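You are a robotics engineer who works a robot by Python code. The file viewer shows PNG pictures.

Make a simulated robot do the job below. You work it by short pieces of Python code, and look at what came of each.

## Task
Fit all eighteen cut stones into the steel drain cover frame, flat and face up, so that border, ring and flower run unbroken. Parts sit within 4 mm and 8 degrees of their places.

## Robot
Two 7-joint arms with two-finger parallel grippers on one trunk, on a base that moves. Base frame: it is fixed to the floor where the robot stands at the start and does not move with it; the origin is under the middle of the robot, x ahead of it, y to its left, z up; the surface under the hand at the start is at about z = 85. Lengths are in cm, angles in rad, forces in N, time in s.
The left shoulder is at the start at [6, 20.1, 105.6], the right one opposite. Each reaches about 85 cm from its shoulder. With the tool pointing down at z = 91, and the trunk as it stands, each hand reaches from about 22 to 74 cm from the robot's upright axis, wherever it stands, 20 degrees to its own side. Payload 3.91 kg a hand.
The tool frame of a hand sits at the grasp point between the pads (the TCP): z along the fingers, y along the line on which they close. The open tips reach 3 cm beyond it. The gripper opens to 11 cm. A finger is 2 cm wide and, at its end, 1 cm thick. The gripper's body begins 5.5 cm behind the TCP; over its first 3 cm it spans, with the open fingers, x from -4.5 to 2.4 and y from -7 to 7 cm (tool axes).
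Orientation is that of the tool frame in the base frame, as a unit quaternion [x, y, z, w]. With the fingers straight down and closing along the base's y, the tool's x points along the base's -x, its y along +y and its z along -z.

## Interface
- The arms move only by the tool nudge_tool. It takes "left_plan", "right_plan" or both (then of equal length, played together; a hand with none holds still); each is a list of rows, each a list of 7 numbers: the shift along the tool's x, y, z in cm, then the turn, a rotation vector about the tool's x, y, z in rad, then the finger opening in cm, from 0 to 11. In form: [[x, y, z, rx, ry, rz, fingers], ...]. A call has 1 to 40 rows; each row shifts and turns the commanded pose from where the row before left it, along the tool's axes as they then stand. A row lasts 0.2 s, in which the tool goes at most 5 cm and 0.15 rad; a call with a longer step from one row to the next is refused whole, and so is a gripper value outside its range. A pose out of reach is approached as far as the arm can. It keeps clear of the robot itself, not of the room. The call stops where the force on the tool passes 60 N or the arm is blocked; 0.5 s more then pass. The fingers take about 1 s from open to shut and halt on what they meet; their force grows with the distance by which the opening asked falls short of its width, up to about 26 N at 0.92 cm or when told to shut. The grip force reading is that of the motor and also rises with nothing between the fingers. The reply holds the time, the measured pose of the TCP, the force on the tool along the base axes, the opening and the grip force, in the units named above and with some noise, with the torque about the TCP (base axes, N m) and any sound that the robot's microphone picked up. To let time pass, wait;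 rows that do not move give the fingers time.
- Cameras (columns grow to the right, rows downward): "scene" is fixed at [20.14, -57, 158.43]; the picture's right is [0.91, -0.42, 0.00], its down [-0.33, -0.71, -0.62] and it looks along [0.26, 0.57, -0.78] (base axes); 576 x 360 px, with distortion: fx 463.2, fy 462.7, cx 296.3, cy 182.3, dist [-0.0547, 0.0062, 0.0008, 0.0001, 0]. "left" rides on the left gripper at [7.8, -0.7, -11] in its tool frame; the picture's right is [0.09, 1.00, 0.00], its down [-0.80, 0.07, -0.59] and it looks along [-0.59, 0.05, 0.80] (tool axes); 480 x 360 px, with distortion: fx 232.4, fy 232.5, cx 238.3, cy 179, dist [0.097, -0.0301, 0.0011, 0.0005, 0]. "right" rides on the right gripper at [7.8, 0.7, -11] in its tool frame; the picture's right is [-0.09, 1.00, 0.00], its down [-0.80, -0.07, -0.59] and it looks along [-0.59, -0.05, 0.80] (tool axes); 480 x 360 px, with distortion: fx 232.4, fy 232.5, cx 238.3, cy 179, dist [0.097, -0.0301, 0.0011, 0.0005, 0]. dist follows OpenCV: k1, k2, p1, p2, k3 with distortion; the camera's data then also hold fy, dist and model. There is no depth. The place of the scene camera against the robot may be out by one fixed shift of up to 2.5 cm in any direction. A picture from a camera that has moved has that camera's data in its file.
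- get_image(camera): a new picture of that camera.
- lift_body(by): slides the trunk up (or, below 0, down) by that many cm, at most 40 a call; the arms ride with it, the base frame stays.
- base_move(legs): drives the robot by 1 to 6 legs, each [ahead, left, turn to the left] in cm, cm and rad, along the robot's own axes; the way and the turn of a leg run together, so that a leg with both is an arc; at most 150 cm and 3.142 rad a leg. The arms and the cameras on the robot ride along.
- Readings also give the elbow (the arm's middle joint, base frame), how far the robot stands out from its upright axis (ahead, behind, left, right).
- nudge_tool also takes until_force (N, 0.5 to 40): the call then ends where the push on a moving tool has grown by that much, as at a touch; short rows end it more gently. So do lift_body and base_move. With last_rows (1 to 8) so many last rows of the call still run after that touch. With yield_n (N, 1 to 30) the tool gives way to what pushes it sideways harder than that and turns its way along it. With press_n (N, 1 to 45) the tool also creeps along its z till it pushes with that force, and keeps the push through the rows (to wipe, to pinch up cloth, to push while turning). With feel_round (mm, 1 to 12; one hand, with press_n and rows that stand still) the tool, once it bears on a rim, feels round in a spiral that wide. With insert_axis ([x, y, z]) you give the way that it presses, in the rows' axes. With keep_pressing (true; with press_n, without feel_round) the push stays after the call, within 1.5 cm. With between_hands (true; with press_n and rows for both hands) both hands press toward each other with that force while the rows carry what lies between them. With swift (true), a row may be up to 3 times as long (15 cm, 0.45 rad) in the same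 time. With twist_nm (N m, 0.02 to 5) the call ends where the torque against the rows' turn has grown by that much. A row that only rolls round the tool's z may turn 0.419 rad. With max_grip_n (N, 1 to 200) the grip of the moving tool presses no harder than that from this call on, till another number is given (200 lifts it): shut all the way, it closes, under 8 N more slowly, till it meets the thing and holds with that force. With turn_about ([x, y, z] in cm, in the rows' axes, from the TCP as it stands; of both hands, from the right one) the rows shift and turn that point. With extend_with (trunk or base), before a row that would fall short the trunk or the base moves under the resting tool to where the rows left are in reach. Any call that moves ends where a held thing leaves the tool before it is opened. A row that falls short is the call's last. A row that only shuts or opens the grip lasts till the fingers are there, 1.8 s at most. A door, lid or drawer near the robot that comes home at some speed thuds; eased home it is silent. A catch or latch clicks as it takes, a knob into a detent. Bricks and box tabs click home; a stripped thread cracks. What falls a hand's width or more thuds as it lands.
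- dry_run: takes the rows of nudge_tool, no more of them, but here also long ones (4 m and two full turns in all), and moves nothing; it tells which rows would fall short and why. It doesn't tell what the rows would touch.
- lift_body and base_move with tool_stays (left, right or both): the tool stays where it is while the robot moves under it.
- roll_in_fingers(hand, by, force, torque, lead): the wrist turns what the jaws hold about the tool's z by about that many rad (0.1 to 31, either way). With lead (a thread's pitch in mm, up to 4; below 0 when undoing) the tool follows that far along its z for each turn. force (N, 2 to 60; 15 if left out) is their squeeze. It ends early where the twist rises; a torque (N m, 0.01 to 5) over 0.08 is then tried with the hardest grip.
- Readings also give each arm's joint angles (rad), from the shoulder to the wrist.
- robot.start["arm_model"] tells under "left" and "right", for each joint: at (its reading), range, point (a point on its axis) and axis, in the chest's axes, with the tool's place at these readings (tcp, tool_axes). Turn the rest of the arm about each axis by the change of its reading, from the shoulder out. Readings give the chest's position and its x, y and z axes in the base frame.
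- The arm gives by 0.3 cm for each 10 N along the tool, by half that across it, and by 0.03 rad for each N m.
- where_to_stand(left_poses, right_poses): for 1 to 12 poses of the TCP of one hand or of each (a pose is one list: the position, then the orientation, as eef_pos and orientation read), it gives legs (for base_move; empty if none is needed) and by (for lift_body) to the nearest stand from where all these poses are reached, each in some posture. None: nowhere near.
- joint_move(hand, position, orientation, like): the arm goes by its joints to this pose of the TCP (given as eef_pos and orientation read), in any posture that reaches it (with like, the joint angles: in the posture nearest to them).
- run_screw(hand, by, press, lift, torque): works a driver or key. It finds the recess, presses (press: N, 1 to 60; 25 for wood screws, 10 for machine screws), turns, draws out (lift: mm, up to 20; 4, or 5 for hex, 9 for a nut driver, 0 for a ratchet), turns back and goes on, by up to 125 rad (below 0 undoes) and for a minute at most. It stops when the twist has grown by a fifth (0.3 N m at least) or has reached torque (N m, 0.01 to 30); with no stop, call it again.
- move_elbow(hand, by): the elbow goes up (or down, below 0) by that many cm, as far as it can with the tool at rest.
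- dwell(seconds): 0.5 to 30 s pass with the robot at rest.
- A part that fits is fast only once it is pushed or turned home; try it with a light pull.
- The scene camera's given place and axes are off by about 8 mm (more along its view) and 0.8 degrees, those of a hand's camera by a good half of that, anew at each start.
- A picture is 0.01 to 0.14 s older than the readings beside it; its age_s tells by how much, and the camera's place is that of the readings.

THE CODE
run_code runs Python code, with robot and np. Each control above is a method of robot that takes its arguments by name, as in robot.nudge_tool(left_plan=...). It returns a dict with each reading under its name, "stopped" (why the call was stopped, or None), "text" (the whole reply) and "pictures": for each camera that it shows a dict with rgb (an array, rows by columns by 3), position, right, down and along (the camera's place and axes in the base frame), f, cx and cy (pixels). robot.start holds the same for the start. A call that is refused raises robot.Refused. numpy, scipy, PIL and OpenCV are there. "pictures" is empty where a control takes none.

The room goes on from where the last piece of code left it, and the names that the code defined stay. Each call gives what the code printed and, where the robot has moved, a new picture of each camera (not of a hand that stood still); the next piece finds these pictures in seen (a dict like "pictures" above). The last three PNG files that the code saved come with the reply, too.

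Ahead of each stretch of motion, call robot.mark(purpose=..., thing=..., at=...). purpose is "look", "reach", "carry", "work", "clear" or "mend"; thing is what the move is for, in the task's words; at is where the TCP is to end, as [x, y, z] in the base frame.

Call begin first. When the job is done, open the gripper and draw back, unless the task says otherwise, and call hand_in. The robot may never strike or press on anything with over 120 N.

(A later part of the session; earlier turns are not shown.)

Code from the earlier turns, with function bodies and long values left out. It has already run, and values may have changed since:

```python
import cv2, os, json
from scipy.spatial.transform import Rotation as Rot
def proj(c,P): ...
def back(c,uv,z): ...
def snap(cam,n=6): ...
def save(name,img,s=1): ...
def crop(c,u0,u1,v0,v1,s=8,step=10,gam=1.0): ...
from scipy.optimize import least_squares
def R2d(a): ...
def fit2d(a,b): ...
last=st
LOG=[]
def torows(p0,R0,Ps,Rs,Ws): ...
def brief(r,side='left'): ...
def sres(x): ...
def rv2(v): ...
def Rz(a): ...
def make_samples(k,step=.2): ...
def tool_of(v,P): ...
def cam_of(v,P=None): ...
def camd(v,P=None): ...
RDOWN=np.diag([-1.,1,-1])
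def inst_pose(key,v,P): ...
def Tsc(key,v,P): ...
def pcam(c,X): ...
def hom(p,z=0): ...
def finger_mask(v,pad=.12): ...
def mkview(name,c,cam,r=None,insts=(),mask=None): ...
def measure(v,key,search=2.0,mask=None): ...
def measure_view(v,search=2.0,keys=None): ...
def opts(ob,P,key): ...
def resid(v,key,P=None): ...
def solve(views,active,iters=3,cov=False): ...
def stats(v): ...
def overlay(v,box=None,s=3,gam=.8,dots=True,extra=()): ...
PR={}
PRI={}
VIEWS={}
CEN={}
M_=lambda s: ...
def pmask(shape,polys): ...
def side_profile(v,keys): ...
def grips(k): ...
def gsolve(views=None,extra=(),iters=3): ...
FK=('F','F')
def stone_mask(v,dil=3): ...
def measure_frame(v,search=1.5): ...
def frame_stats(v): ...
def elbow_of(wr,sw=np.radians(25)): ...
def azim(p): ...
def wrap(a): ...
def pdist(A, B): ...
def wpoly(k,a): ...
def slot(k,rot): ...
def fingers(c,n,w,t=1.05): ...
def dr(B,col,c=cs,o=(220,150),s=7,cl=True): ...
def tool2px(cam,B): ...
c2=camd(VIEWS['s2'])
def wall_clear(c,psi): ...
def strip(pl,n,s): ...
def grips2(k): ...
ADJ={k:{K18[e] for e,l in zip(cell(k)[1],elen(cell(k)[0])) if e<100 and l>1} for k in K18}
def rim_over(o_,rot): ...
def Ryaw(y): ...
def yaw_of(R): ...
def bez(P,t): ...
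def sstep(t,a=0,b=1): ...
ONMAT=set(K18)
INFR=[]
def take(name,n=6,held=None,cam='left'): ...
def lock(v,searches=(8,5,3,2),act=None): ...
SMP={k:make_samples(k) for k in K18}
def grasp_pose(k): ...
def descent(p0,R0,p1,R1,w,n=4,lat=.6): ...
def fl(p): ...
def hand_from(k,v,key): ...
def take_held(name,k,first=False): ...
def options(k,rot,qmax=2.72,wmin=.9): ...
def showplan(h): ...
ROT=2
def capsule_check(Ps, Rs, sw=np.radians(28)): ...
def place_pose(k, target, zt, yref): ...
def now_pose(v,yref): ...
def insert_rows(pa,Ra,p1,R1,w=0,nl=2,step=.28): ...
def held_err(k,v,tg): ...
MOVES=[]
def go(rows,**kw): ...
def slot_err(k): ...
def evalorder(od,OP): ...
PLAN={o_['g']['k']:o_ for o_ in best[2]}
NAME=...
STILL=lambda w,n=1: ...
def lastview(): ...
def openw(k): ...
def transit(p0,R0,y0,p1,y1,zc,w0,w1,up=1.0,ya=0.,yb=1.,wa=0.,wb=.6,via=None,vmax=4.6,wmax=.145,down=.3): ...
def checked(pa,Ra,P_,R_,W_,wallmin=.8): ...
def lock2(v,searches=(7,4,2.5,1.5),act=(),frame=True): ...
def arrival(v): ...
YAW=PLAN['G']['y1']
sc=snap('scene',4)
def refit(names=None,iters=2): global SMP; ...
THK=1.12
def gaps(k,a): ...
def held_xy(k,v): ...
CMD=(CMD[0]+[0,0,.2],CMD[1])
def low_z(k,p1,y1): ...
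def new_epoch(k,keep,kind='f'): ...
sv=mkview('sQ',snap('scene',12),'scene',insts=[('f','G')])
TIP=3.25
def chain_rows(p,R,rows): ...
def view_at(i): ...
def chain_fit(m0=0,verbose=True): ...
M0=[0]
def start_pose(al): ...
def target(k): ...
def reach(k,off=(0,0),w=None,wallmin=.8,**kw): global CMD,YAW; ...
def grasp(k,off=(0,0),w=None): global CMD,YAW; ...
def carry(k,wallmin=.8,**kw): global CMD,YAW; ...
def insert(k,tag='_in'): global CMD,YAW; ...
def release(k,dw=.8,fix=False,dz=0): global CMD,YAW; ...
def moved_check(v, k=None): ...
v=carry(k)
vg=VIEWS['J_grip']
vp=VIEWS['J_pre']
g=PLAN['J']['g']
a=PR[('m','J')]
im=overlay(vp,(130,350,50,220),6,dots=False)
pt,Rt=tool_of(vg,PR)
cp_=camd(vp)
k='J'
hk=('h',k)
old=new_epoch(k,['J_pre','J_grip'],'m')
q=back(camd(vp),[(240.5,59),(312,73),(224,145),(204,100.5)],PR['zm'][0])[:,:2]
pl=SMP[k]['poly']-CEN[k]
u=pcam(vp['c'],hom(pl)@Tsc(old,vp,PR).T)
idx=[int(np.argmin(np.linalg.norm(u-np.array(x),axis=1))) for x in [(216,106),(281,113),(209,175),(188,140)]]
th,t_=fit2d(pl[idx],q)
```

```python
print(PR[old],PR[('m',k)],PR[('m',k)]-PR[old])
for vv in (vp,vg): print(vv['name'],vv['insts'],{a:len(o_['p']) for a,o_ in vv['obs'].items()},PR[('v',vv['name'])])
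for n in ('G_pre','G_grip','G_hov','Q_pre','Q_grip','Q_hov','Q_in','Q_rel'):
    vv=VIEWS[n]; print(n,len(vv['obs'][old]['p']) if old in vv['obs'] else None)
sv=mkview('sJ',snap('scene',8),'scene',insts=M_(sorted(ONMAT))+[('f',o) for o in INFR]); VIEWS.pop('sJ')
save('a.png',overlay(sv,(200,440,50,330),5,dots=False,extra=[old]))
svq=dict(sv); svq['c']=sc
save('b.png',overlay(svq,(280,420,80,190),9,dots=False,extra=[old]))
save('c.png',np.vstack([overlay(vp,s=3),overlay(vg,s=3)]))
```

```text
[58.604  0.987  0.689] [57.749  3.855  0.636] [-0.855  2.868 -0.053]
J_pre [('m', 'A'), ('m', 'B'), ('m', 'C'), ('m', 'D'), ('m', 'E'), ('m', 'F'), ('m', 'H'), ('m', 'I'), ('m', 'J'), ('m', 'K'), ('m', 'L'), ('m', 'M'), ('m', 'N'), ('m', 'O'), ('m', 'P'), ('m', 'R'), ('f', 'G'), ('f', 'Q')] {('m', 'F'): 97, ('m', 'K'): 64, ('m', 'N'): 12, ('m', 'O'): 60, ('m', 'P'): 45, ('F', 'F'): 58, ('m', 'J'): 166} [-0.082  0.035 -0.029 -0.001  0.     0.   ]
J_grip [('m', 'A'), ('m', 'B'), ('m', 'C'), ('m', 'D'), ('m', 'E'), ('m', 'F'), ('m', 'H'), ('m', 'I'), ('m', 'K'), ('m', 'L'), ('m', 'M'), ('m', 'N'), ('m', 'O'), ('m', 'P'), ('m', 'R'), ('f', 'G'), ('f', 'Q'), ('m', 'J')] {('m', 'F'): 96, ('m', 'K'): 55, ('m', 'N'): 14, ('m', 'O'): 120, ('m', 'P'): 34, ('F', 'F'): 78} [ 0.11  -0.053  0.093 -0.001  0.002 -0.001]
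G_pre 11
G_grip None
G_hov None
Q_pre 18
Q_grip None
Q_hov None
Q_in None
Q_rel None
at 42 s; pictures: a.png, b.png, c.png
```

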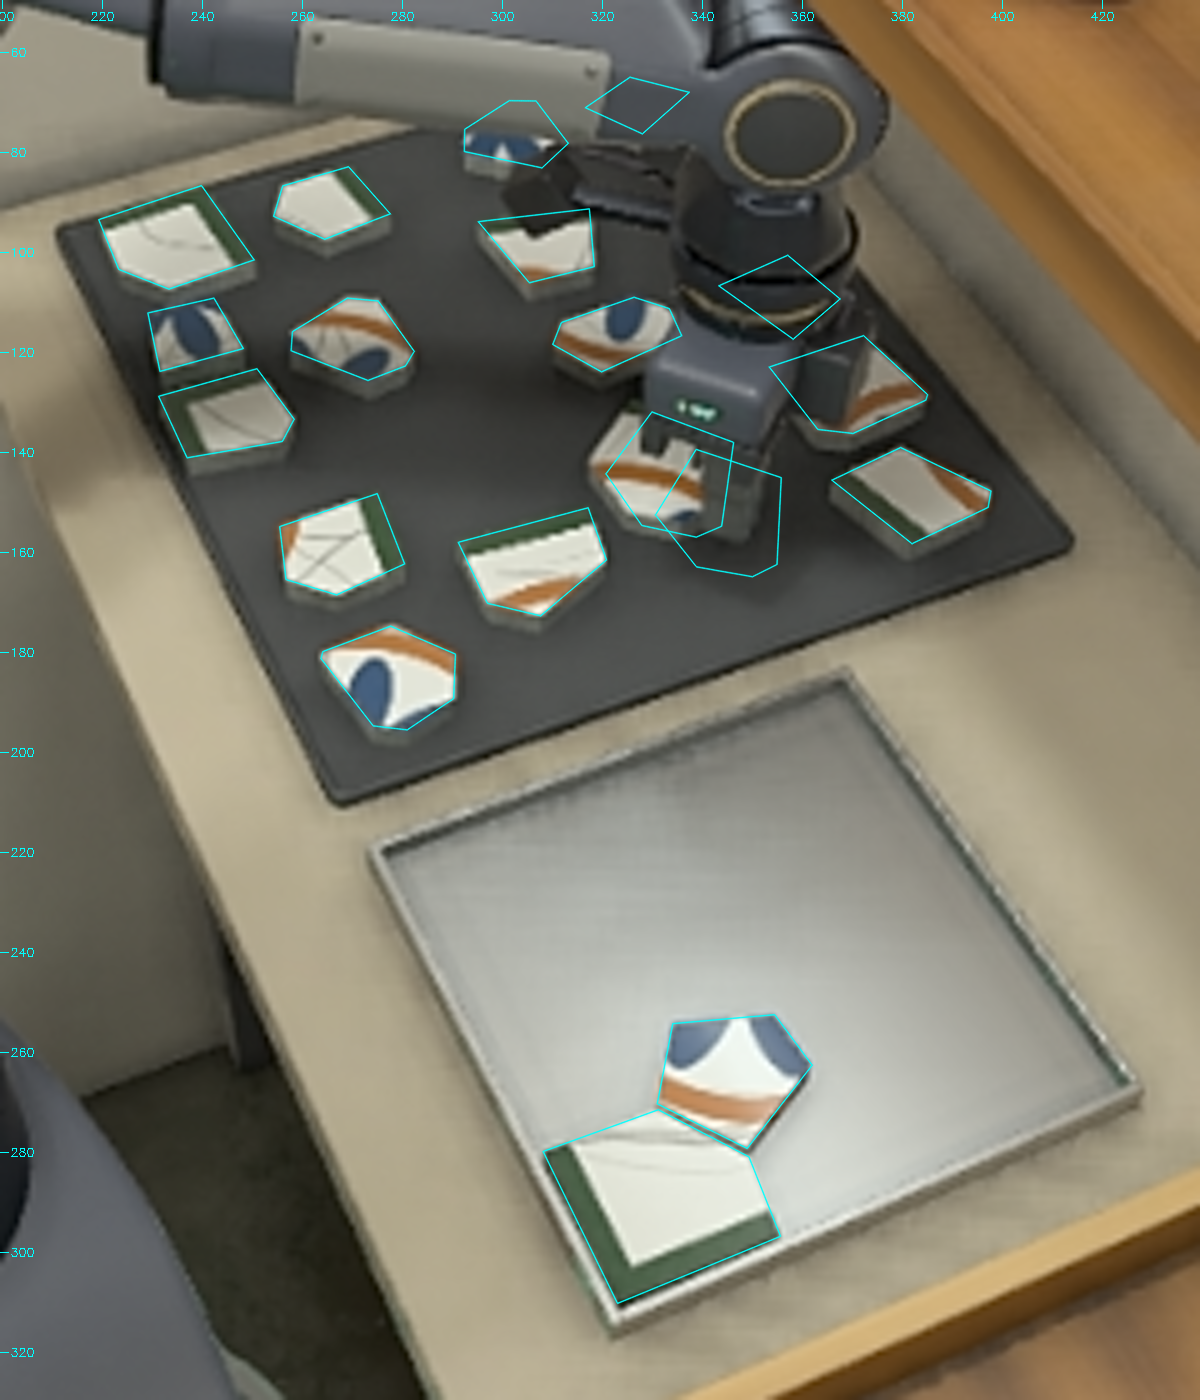

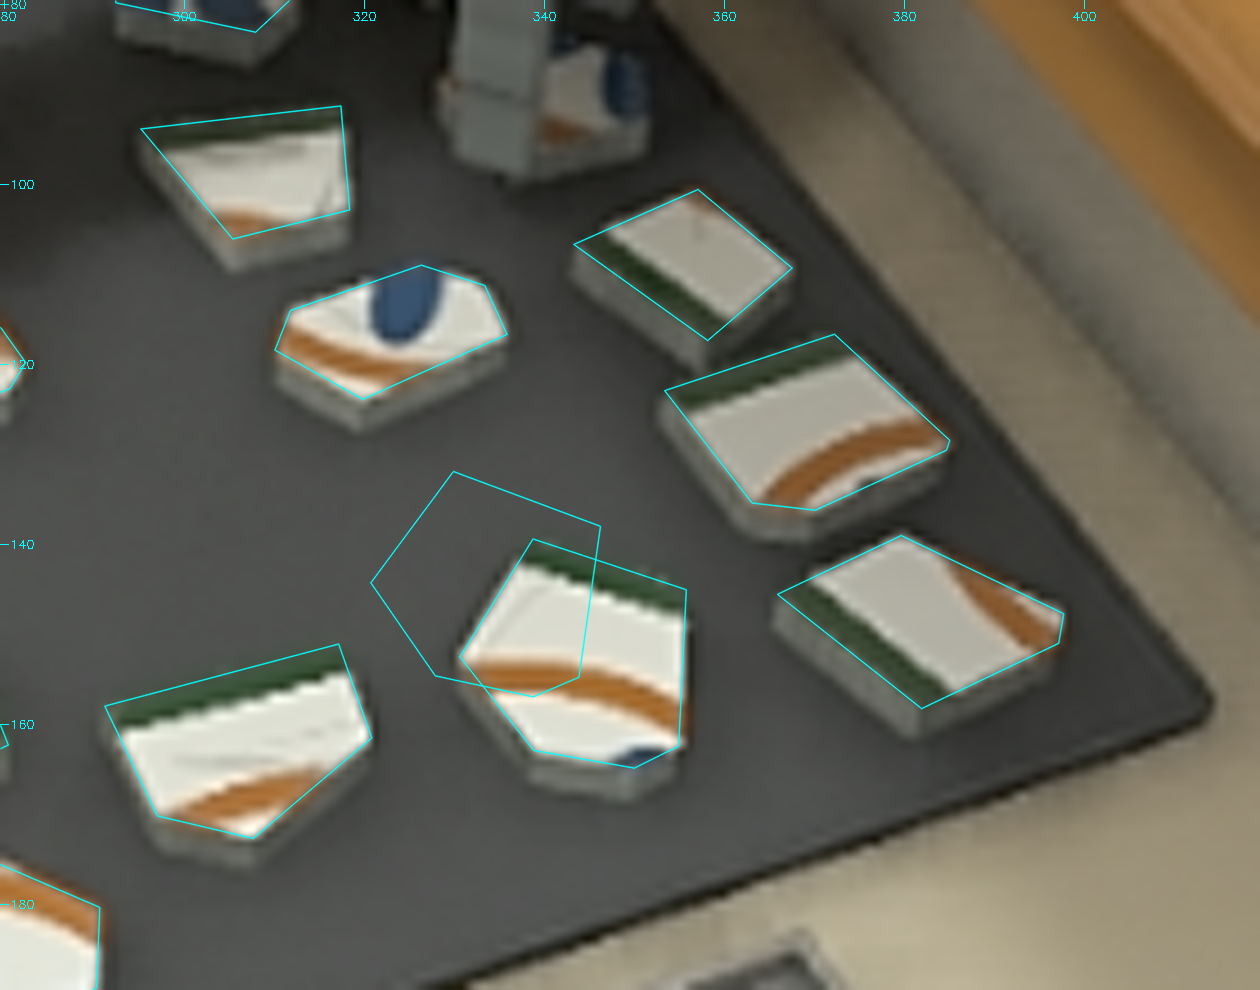

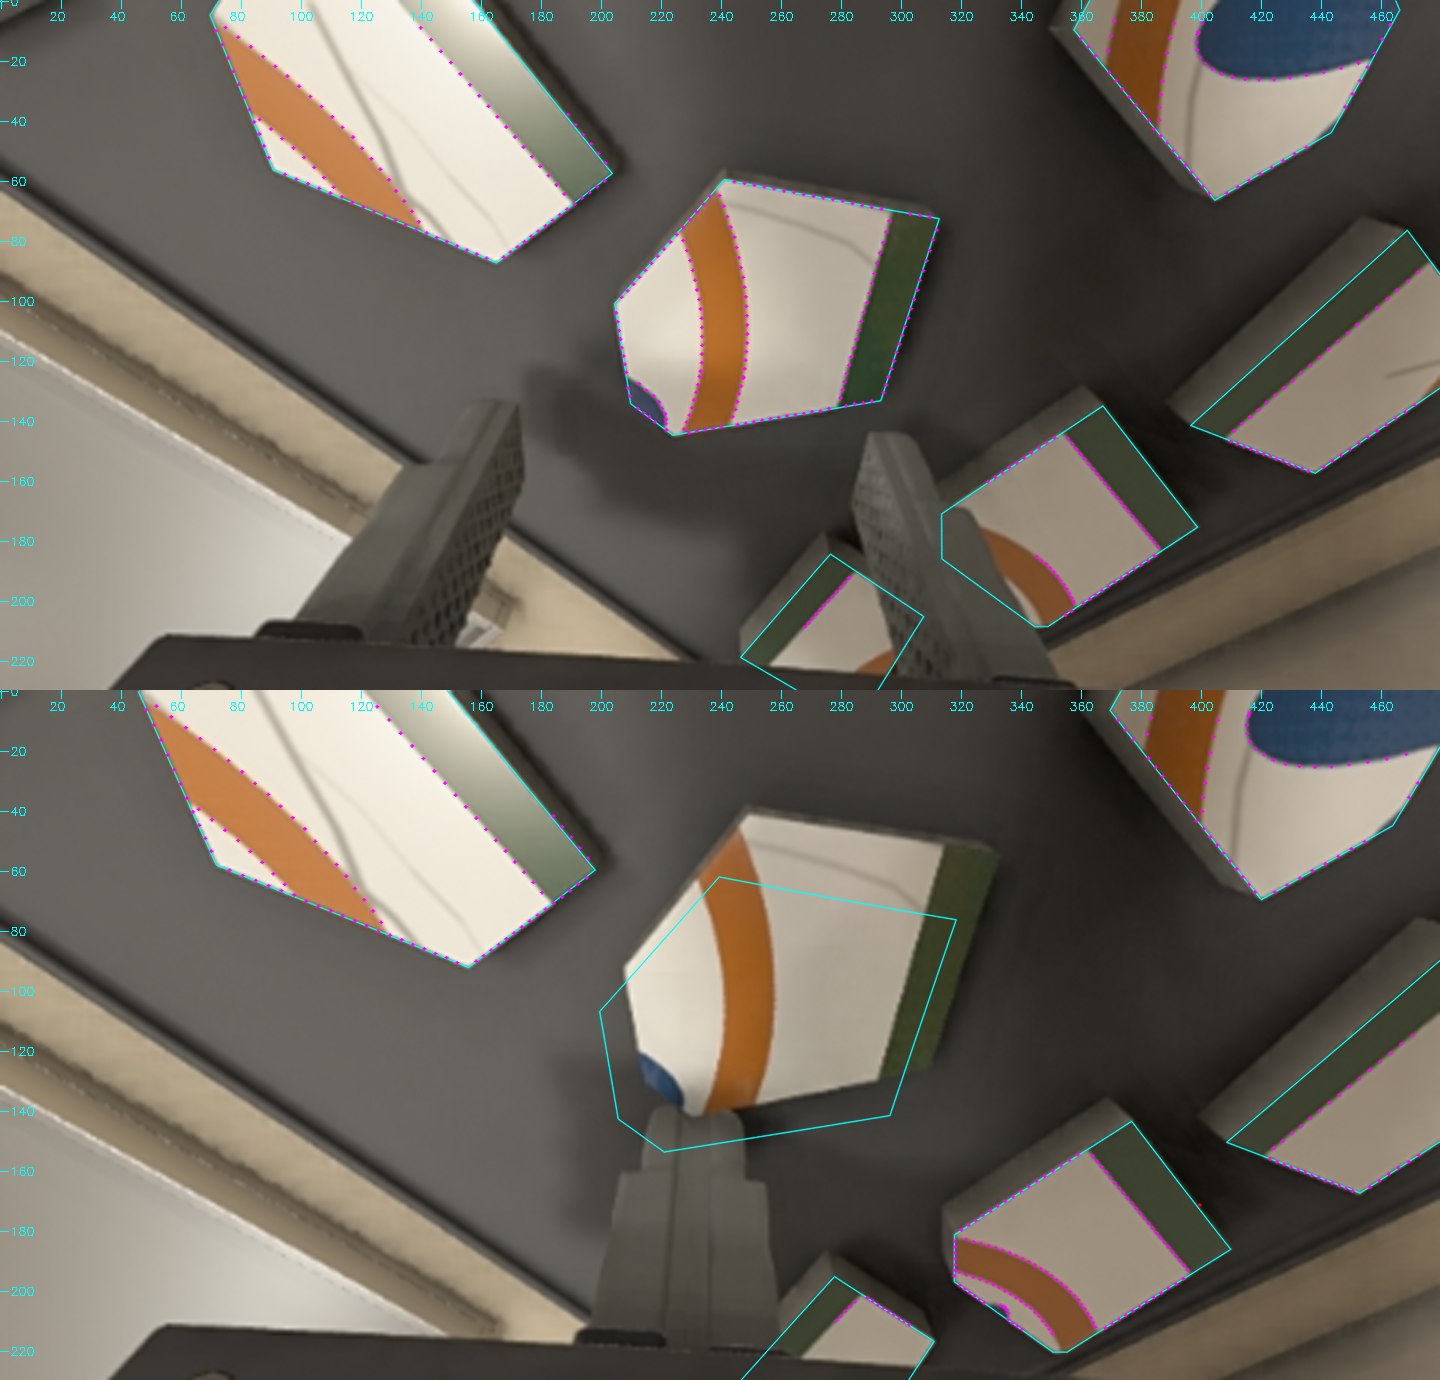

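```python
old2=new_epoch('J',['J_grip'],'m')
def pose_from(v,k,key,pairs,z):
    pl=SMP[k]['poly']-CEN[k]; u=pcam(v['c'],hom(pl)@Tsc(key,v,PR).T)
    idx=[int(np.argmin(np.linalg.norm(u-np.array(a),axis=1))) for a,b in pairs]; q=back(camd(v),[b for a,b in pairs],z)[:,:2]
    th,t_=fit2d(pl[idx],q); return np.r_[t_,th]
PR[('m','J')]=pose_from(vg,'J',old2,[((239,62),(249,41)),((318,76),(332,55)),((199,107),(207.5,91.5)),((296,141),(309,125))],PR['zm'][0])
lock2(vg,(4,2.5,1.5),[('m','J')]); refit(); print(PR[('m','J')],len(vg['obs'][('m','J')]['p']),np.median(np.abs(resid(vg,('m','J')))))
def clear_of(k,o_,extra=1.3):
    g=o_['g']; n0=R2d(PR[('m',k)][2])@g['n']
    return {o:round(float(d),2) for o in ONMAT if o!=k for d in [min(pdist(f,wpoly(o,PR[('m',o)])) for f in fingers(o_['c0'],n0,g['w']+extra))] if d<1.2}
for o_ in options('J',ROT): print(o_['g']['edge'],o_['g']['ty'],round(o_['g']['sc'],2),np.degrees([o_['y0'],o_['y1']]),o_['q0'],o_['q1'],clear_of('J',o_),clear_of('J',o_,.8),o_['over'])
p_,R_=tool_of(VIEWS['Q_rel'],PR); zz=[]
for r_ in MOVES[-2][1]: p_,R_=chain_rows(p_,R_,[r_]); zz.append(p_)
print(np.array(zz))
```

```text
[57.489  4.91   0.666] 146 0.06810649754375755
2 vtx m0.95 u0.1 0.98 [-51.863  89.091] -0.6393755007084585 2.6186168313121314 {'F': -0.28} {'F': -0.12} {'Q', 'M'}
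2 vtx m0.95 u0.1 0.98 [128.137 -90.909] 2.502217152881334 -0.5229758222776617 {'F': -0.28} {'F': -0.12} {'Q', 'M'}
1 vtx m0.79 u-0.4 0.86 [-123.46    17.494] -1.8906103598737034 1.3712890136827136 {} {} {'Q', 'G', 'L'}
1 vtx m0.79 u-0.4 0.86 [  56.54  -162.506] 1.2509822937160893 -1.7703036399070804 {} {} {'Q', 'G', 'L'}
4 vtx m0.65 u-0.7 0.57 [  91.414 -127.632] 1.8473692391555012 -1.147734040727533 {'F': 0.34} {'F': 0.37} {'Q', 'L'}
4 vtx m0.65 u-0.7 0.57 [-88.586  52.368] -1.2942234144342912 1.99385861286226 {'F': 0.34} {'F': 0.37} {'Q', 'L'}
[[ 45.889 -22.659  89.854]
 [ 45.986 -22.481  90.444]
 [ 47.323 -19.981  90.916]
 [ 49.406 -16.086  90.938]
 [ 51.488 -12.19   90.932]
 [ 53.57   -8.295  90.925]
 [ 55.652  -4.4    90.913]
 [ 57.642  -0.676  90.829]
 [ 58.417   0.774  90.662]
 [ 58.498   0.927  90.532]
 [ 58.498   0.927  90.532]]
at 42 s; pictures: none, as the robot has not moved
```

```python
PLAN['J']=[o_ for o_ in options('J',ROT) if o_['g']['edge']==1 and o_['y0']<0][0]
for n in ('J_pre','J_grip'): VIEWS[n]['name']=n+'0'; VIEWS[n+'0']=VIEWS.pop(n); PR[('v',n+'0')]=PR.pop(('v',n)); PRI[('v',n+'0')]=PRI.pop(('v',n))
def seen_ok(v,key,nmin=40):
    return key in v['obs'] and len(v['obs'][key]['p'])>=nmin and np.median(np.abs(resid(v,key)))<.2
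def expected_missing(v):
    # stones that should show well in this picture but do not fit
    out=[]; mask=finger_mask(v)|(stone_mask(dict(v,insts=[a for a in v['insts'] if a[0]=='h'])))
    for key in v['insts']:
        if key[0] not in 'mf': continue
        S=SMP[key[1]]; m=(S['cls']<10); u=pcam(v['c'],hom(S['p'][m]-CEN[key[1]])@Tsc(key,v,PR).T); q=np.round(u).astype(int)
        ok=(q[:,0]>8)&(q[:,0]<472)&(q[:,1]>8)&(q[:,1]<350); ok[ok]=mask[q[ok,1],q[ok,0]]==0
        n=(np.abs(resid(v,key))<.5).sum() if key in v['obs'] else 0
        if ok.sum()>35 and n<.35*ok.sum(): out.append((key,int(ok.sum()),int(n)))
    return out
def reach(k,off=(0,0),w=None,wallmin=.8,purpose='reach',up=.7,**kw):
    global CMD,YAW
    pa,Ra,ya=start_pose(0); p1,y1=grasp_pose(k); p1[2]=PR['zm'][0]+TIP+1.0; p1[:2]+=off; w=w or openw(k)
    zc=91.0 if max(pa[0],p1[0])>53.5 else 91.6
    P_,R_,W_=transit(pa,Ra,ya,p1,y1,zc,last['left_width'],w,up=up,down=.1,**kw); rows=checked(pa,Ra,P_,R_,W_,wallmin)
    robot.mark(purpose=purpose,thing=NAME[k],at=fl(p1))
    r=go(rows); brief(r); CMD=(p1,Ryaw(y1)); YAW=y1
    v=take(k+'_pre'); lock2(v); m0=PR[('m',k)].copy(); solve([v],[('m',k)],2); dm=PR[('m',k)]-m0; PR[('m',k)]=m0; v['dm']=dm
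    miss=expected_missing(v); print(stats(v),arrival(v),'stone moved',dm,'missing',miss)
    assert r['stopped'] is None and seen_ok(v,('m',k)) and np.abs(dm[:2]).max()<.1 and not miss
    refit()
    return v
v=reach('J',purpose='mend',up=1.3,wa=0.0,wb=.7); save('a.png',overlay(v,s=3))
```

```text
14 rows {'shelf': 1.5, 'wall': 13.0, 'elbow': 14.2, 'q7': 1.86} every row is in reach
t 44.8 stop None pos [57.13, 4.99, 90.63] q [0.88, 0.474, -0.001, -0.002] F [-0.1, 0.7, -0.4] w 6.46 gf 0.0 J [0.297, 0.429, 0.681, 1.436, -0.593, 1.515, -1.723] elb [28.89, 17.86, 113.36] chest [9.6, -16.66, 85.61]
J_pre n=596 med=0.11 rms=0.20 arrival err [ 0.142 -0.047 -0.102] rot [0.004 0.003 0.002] vcorr [-0.048 -0.048  0.035  0.001  0.001 -0.   ] stone moved [-0.022  0.027 -0.004] missing []
Traceback (most recent call last):
  File "code50", line 28, in <module>
    v=reach('J',purpose='mend',up=1.3,wa=0.0,wb=.7); save('a.png',overlay(v,s=3))
  File "code50", line 25, in reach
    assert r['stopped'] is None and seen_ok(v,('m',k)) and np.abs(dm[:2]).max()<.1 and not miss
           ^^^^^^^^^^^^^^^^^^^^^^^^^^^^^^^^^^^^^^^^^^^^^^^^^^^^^^^^^^^^^^^^^^^^^^^^^^^^^^^^^^^^
AssertionError
at 45 s; pictures: scene, left
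```

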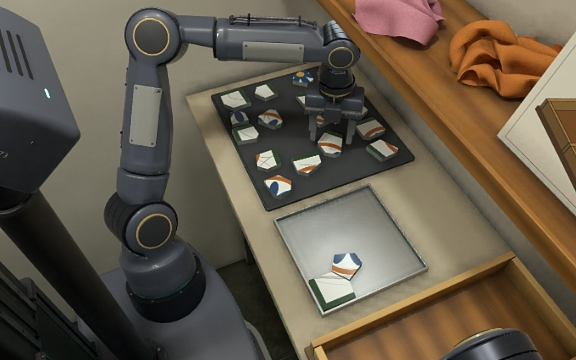

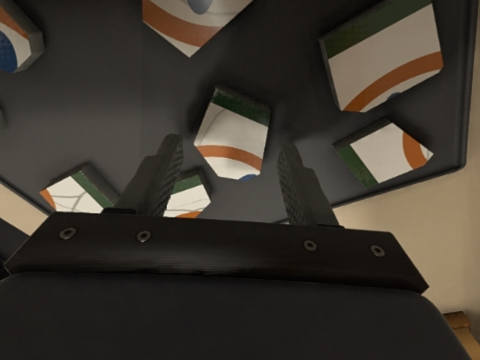

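```python
v=lastview(); new_epoch('J',['J_pre'],'m'); lock2(v,(2,1.5),[('m','J')]); refit(); print(seen_ok(v,('m','J')),stats(v))
def reach(k,off=(0,0),w=None,wallmin=.8,purpose='reach',up=.7,**kw):
    global CMD,YAW
    pa,Ra,ya=start_pose(0); p1,y1=grasp_pose(k); p1[2]=PR['zm'][0]+TIP+1.0; p1[:2]+=off; w=w or openw(k)
    zc=91.0 if max(pa[0],p1[0])>53.5 else 91.6
    P_,R_,W_=transit(pa,Ra,ya,p1,y1,zc,last['left_width'],w,up=up,down=.1,**kw); rows=checked(pa,Ra,P_,R_,W_,wallmin)
    robot.mark(purpose=purpose,thing=NAME[k],at=fl(p1))
    r=go(rows); brief(r); CMD=(p1,Ryaw(y1)); YAW=y1
    v=take(k+'_pre'); lock2(v); m0=PR[('m',k)].copy(); solve([v],[('m',k)],2); dm=PR[('m',k)]-m0; ok=seen_ok(v,('m',k)); miss=expected_missing(v); PR[('m',k)]=m0; v['dm']=dm
    print(stats(v),arrival(v),'stone moved',dm,'missing',miss)
    assert r['stopped'] is None and ok and np.abs(dm[:2]).max()<.1 and not miss
    refit()
    return v
k='J'; grasp(k); v=carry(k); print(expected_missing(v)); save('a.png',overlay(v,s=3,extra=[FK]))
```

```text
True J_pre n=597 med=0.06 rms=0.12
t 46.9 stop None pos [57.02, 4.84, 89.41] q [0.882, 0.471, 0.0, 0.002] F [0.1, 0.2, -0.2] w 5.08 gf 10.1 J [0.311, 0.431, 0.677, 1.477, -0.597, 1.47, -1.723] elb [28.77, 18.27, 112.81] chest [9.6, -16.66, 85.61]
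J_grip n=502 med=0.06 rms=0.12 arrival err [ 0.012 -0.084  0.019] rot [ 0.001  0.001 -0.   ] vcorr [-0.015  0.039 -0.057  0.002 -0.001  0.   ] held [0.194 0.383 2.821 2.718 0.004 0.002] change [-0.047  0.011  0.    -0.108  0.004  0.002] width model 5.18 117 0.07
22 rows {'shelf': 1.8, 'wall': 13.9, 'elbow': 14.0, 'q7': 1.87} every row is in reach
t 51.7 stop None pos [41.63, -19.97, 90.6] q [-0.151, 0.989, 0.001, 0.002] F [0.8, 0.7, -1.2] w 5.08 gf 10.5 J [-0.52, 0.433, 0.459, 1.679, -0.393, 1.388, 1.4] elb [27.6, 7.38, 116.86] chest [9.39, -16.81, 85.55]
J_hov n=546 med=0.10 rms=0.23 {'A': (47, 0.1), 'G': (116, 0.07), 'Q': (28, 0.13), 'J': (138, 0.11), 'F': (217, 0.11)} {10: (23, -0.21), 11: (11, -0.8), 22: (74, 0.05), 23: (60, -0.0), 30: (28, -0.01), 31: (21, -0.43)}
arrival err [-0.049 -0.228 -0.118] rot [ 0.001 -0.001 -0.002] vcorr [-0.063  0.06  -0.011 -0.001  0.002 -0.002] held [0.163 0.386 2.818 2.756 0.008 0.003] change [-0.031  0.003 -0.003  0.038  0.006  0.002] err [-0.015 -0.22  -0.129  1.493 -0.059  0.404]
[]
at 52 s; pictures: scene, left, a.png
```

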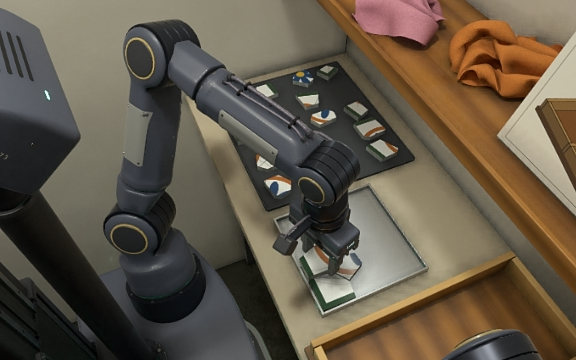

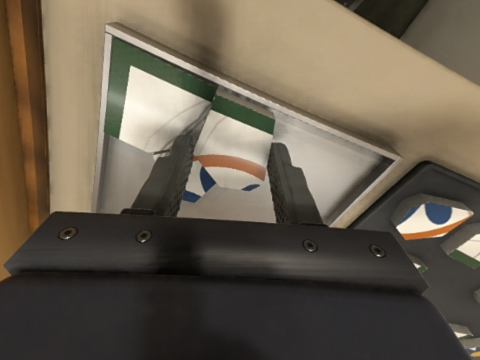

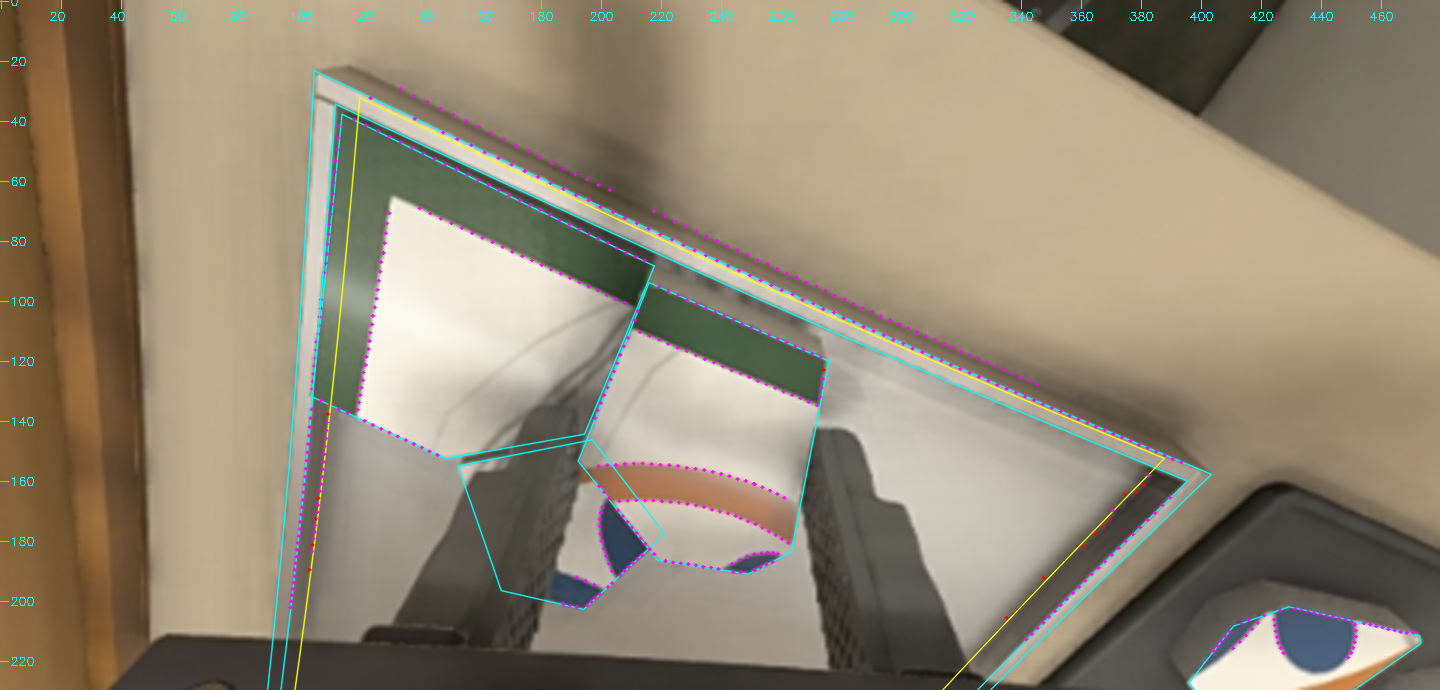

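```python
def centre(k,clear=.14):
    global CMD,YAW
    v=lastview(); pa,Ra,ya=start_pose(.75); tg=target(k); p1,y1=place_pose(k,tg,PR['zf'][0]+THK+clear,ya); p1[2]=min(p1[2],pa[2]); R1=Ryaw(y1)
    assert np.linalg.norm(p1-pa)<.8
    robot.mark(purpose='carry',thing=NAME[k]+' centred over its place',at=fl(p1))
    r=go(descent(pa,Ra,p1,R1,0,n=2,lat=1.)); brief(r); CMD=(p1,R1); YAW=y1
    v=take(k+'_cen',held=k); lock2(v,(4,2.5,1.5)); print('move',p1-pa,stats(v),arrival(v),'err',held_err(k,v,tg),gaps(k,held_xy(k,v)))
    return v
v=centre('J'); chain_fit(0)
```

```text
t 52.5 stop None pos [41.8, -19.88, 90.38] q [-0.151, 0.989, 0.001, 0.002] F [-0.4, 0.5, -1.8] w 5.08 gf 10.2 J [-0.517, 0.431, 0.457, 1.682, -0.393, 1.384, 1.396] elb [27.45, 7.73, 116.91] chest [9.39, -16.81, 85.55]
move [ 0.006  0.172 -0.082] J_cen n=545 med=0.11 rms=0.22 arrival err [ 0.037 -0.098 -0.006] rot [ 0.001 -0.    -0.003] vcorr [-0.064 -0.017  0.015 -0.     0.    -0.003] err [ 0.039 -0.095 -0.173  1.431 -0.015  0.413] {'G': 0.09, 'Q': 0.03, 'rim': 0.18}
G_in2    [-0.077  0.076 -0.027] [ 1.743 -3.528  4.598]
G_rel    [-0.083  0.047 -0.041] [ 0.981 -3.174 -3.558]
Q_pre    [ 0.007 -0.013 -0.005] [3.169 3.012 2.561]
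Q_grip   [ 0.002 -0.001  0.032] [0.531 5.894 0.892]
Q_hov    [0.07  0.043 0.087] [ 0.936 -3.555 -3.145]
Q_in     [-0.039  0.018  0.202] [-4.365  0.515  2.555]
Q_in2    [0.004 0.078 0.009] [-1.743 -0.093  3.745]
Q_rel    [-0.036  0.033 -0.015] [-0.193  2.669  0.588]
J_pre0   [-0.088  0.094  0.069] [-3.644 -0.987  2.476]
J_grip0  [ 0.057  0.074 -0.051] [ 0.113 -1.603  4.174]
J_pre    [ 0.139  0.02  -0.072] [2.761 2.417 3.06 ]
J_grip   [ 0.095 -0.054 -0.016] [1.208 1.809 0.669]
J_hov    [-0.051 -0.185 -0.096] [ 0.655 -0.536 -2.333]
J_cen    [-0.001 -0.232 -0.076] [ 0.938 -0.465 -3.811]
at 53 s; pictures: scene
```

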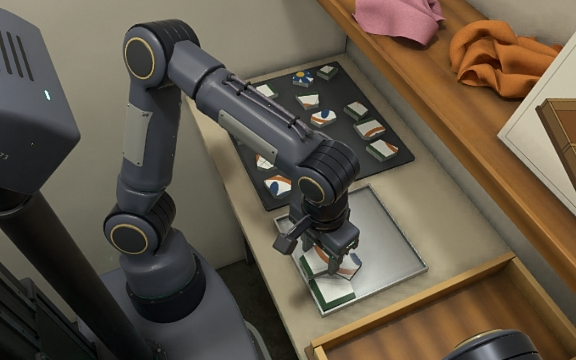

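```python
def insert(k,al=1.,tag='_in'):
    global CMD,YAW
    v=lastview(); pa,Ra,ya=start_pose(al); tg=target(k); p1,y1=place_pose(k,tg,0,ya); p1[2],why=low_z(k,p1,y1); R1=Ryaw(y1); hk=('h',k)
    lat=np.linalg.norm((p1-pa)[:2]); assert lat<.6
    rows=insert_rows(pa,Ra,p1,R1,nl=1 if lat<.15 else 2,step=.25)
    robot.mark(purpose='carry',thing=NAME[k]+' down into its place',at=fl(p1))
    r=go(rows,until_force=4); brief(r); CMD=(p1,R1); YAW=y1
    v=take(k+tag,held=k); lock2(v,(4,2.5,1.5))
    hr=float(np.median(np.abs(resid(v,hk)))); e=held_err(k,v,tg)
    print(why,'move',p1-pa,'torque',r['left_torque'],stats(v),{a[1]:round(float(np.median(np.abs(resid(v,a)))),2) for a in v['obs']}); print(arrival(v),'err',e,gaps(k,held_xy(k,v)),'TCP over tops %.2f'%(tool_of(v,PR)[0][2]-PR['zf'][0])); v['e']=e; v['hr']=hr; v['stop']=r['stopped']; v['why']=why
    return v
v=insert('J'); save('a.png',overlay(v,(90,340,20,220),6,extra=[FK],dots=False))
```

```text
t 53.6 stop None pos [41.81, -19.62, 89.82] q [-0.151, 0.989, 0.001, 0.002] F [0.2, -0.1, -1.4] w 5.08 gf 10.6 J [-0.513, 0.429, 0.454, 1.702, -0.396, 1.365, 1.398] elb [27.45, 7.73, 116.91] chest [9.39, -16.81, 85.55]
stone move [-0.037  0.098 -0.66 ] torque [-0.01, 0.01, -0.01] J_in n=528 med=0.11 rms=0.24 {'A': 0.09, 'G': 0.1, 'Q': 0.13, 'J': 0.1, 'F': 0.14}
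arrival err [-0.047  0.069  0.035] rot [ 0.002 -0.002 -0.003] vcorr [ 0.087  0.025 -0.014 -0.002 -0.    -0.   ] err [-0.042  0.075 -0.165  0.806 -0.086  0.344] {'G': 0.26, 'Q': 0.2, 'rim': 0.1} TCP over tops 3.39
at 54 s; pictures: scene, left, a.png
```

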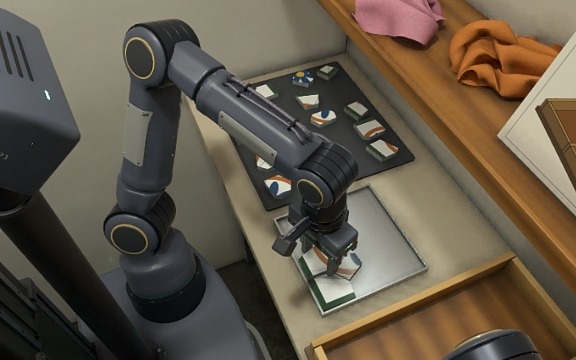

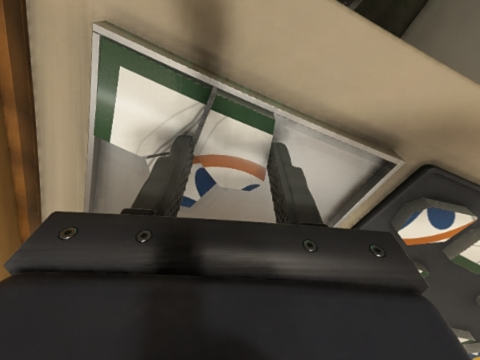

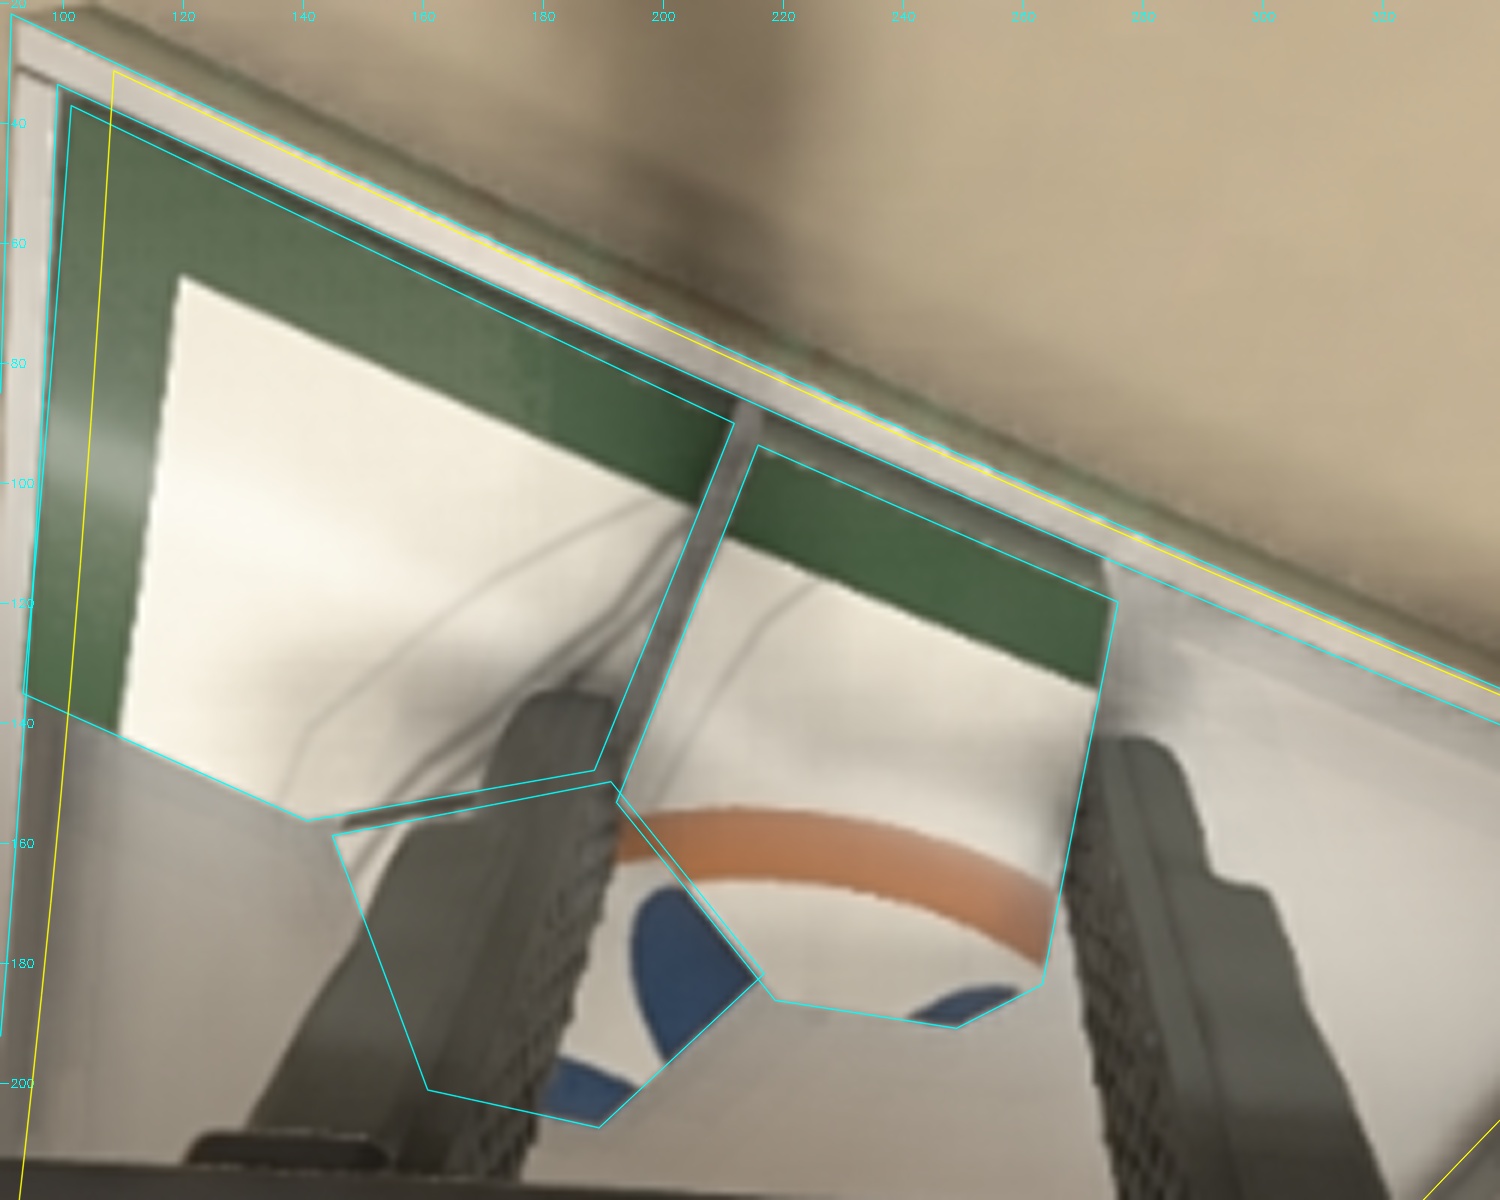

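```python
def release(k,dw=.8,fix=None,dz=0,gain=.75):
    global CMD,YAW
    v0=lastview(); w=last['left_width']+dw; a=held_xy(k,v0); pa,Ra,ya=now_pose(v0,YAW); rows=[]; p1=pa.copy(); R1=Ra; tg=target(k); e=tg-a; e[2]=wrap(e[2])
    if fix is None: fix=np.linalg.norm(e[:2])>.075 or abs(e[2])>.02
    if fix:
        a=a+e*[gain,gain,.6]; R1=Rz(.6*e[2])@Ra; hh=PR[('h',k)]; p1=np.r_[a[:2]-(R1@np.array([hh[0],hh[1],hh[3]]))[:2],pa[2]+dz]
        rows=torows(pa,Ra,[p1],[R1],[0])+STILL(0)
    robot.mark(purpose='clear',thing=NAME[k],at=fl(p1))
    r=go(rows+STILL(w)); brief(r); CMD=(p1,R1)
    PR[('f',k)]=a.copy(); INFR.append(k); v=take(k+'_rel'); vk=('v',v['name'])
    PR[vk]=np.r_[p1-v['pt'],Rot.from_matrix(R1@v['Rt'].T).as_rotvec()]
    lock2(v,(4,2.5,1.5),[('f',k)]); moved_check(v,k); refit()
    print(stats(v),{o[1]:round(float(np.median(np.abs(resid(v,o)))),2) for o in v['obs']},'zf',PR['zf'],'zr',PR['zr'],'missing',expected_missing(v))
    print('fix',fix,'placed',k,slot_err(k),'moved on release',PR[('f',k)][:2]-a[:2],gaps(k,PR[('f',k)]))
    return v
def status(): print({k:np.round(slot_err(k),2).tolist() for k in INFR})
v=release('J'); status(); save('a.png',overlay(v,(90,340,20,220),6,extra=[FK],dots=False))
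```

```text
t 56.0 stop None pos [41.83, -19.57, 89.86] q [-0.155, 0.988, 0.0, 0.003] F [0.2, 0.2, -0.9] w 5.87 gf 0.1 J [-0.513, 0.428, 0.452, 1.703, -0.396, 1.363, 1.405] elb [27.2, 7.62, 116.62] chest [9.39, -16.81, 85.55]
J_rel n=586 med=0.09 rms=0.23 {'A': 0.07, 'G': 0.09, 'Q': 0.16, 'J': 0.09, 'F': 0.08} zf [86.4] zr [86.215] missing []
fix True placed J [-0.036  0.078  0.056] moved on release [-0.004  0.037] {'G': 0.23, 'Q': 0.16, 'rim': 0.14}
{'G': [-0.05, -0.07, -1.3], 'Q': [-0.05, 0.03, -0.21], 'J': [-0.04, 0.08, 0.06]}
at 56 s; pictures: scene, left, a.png
```

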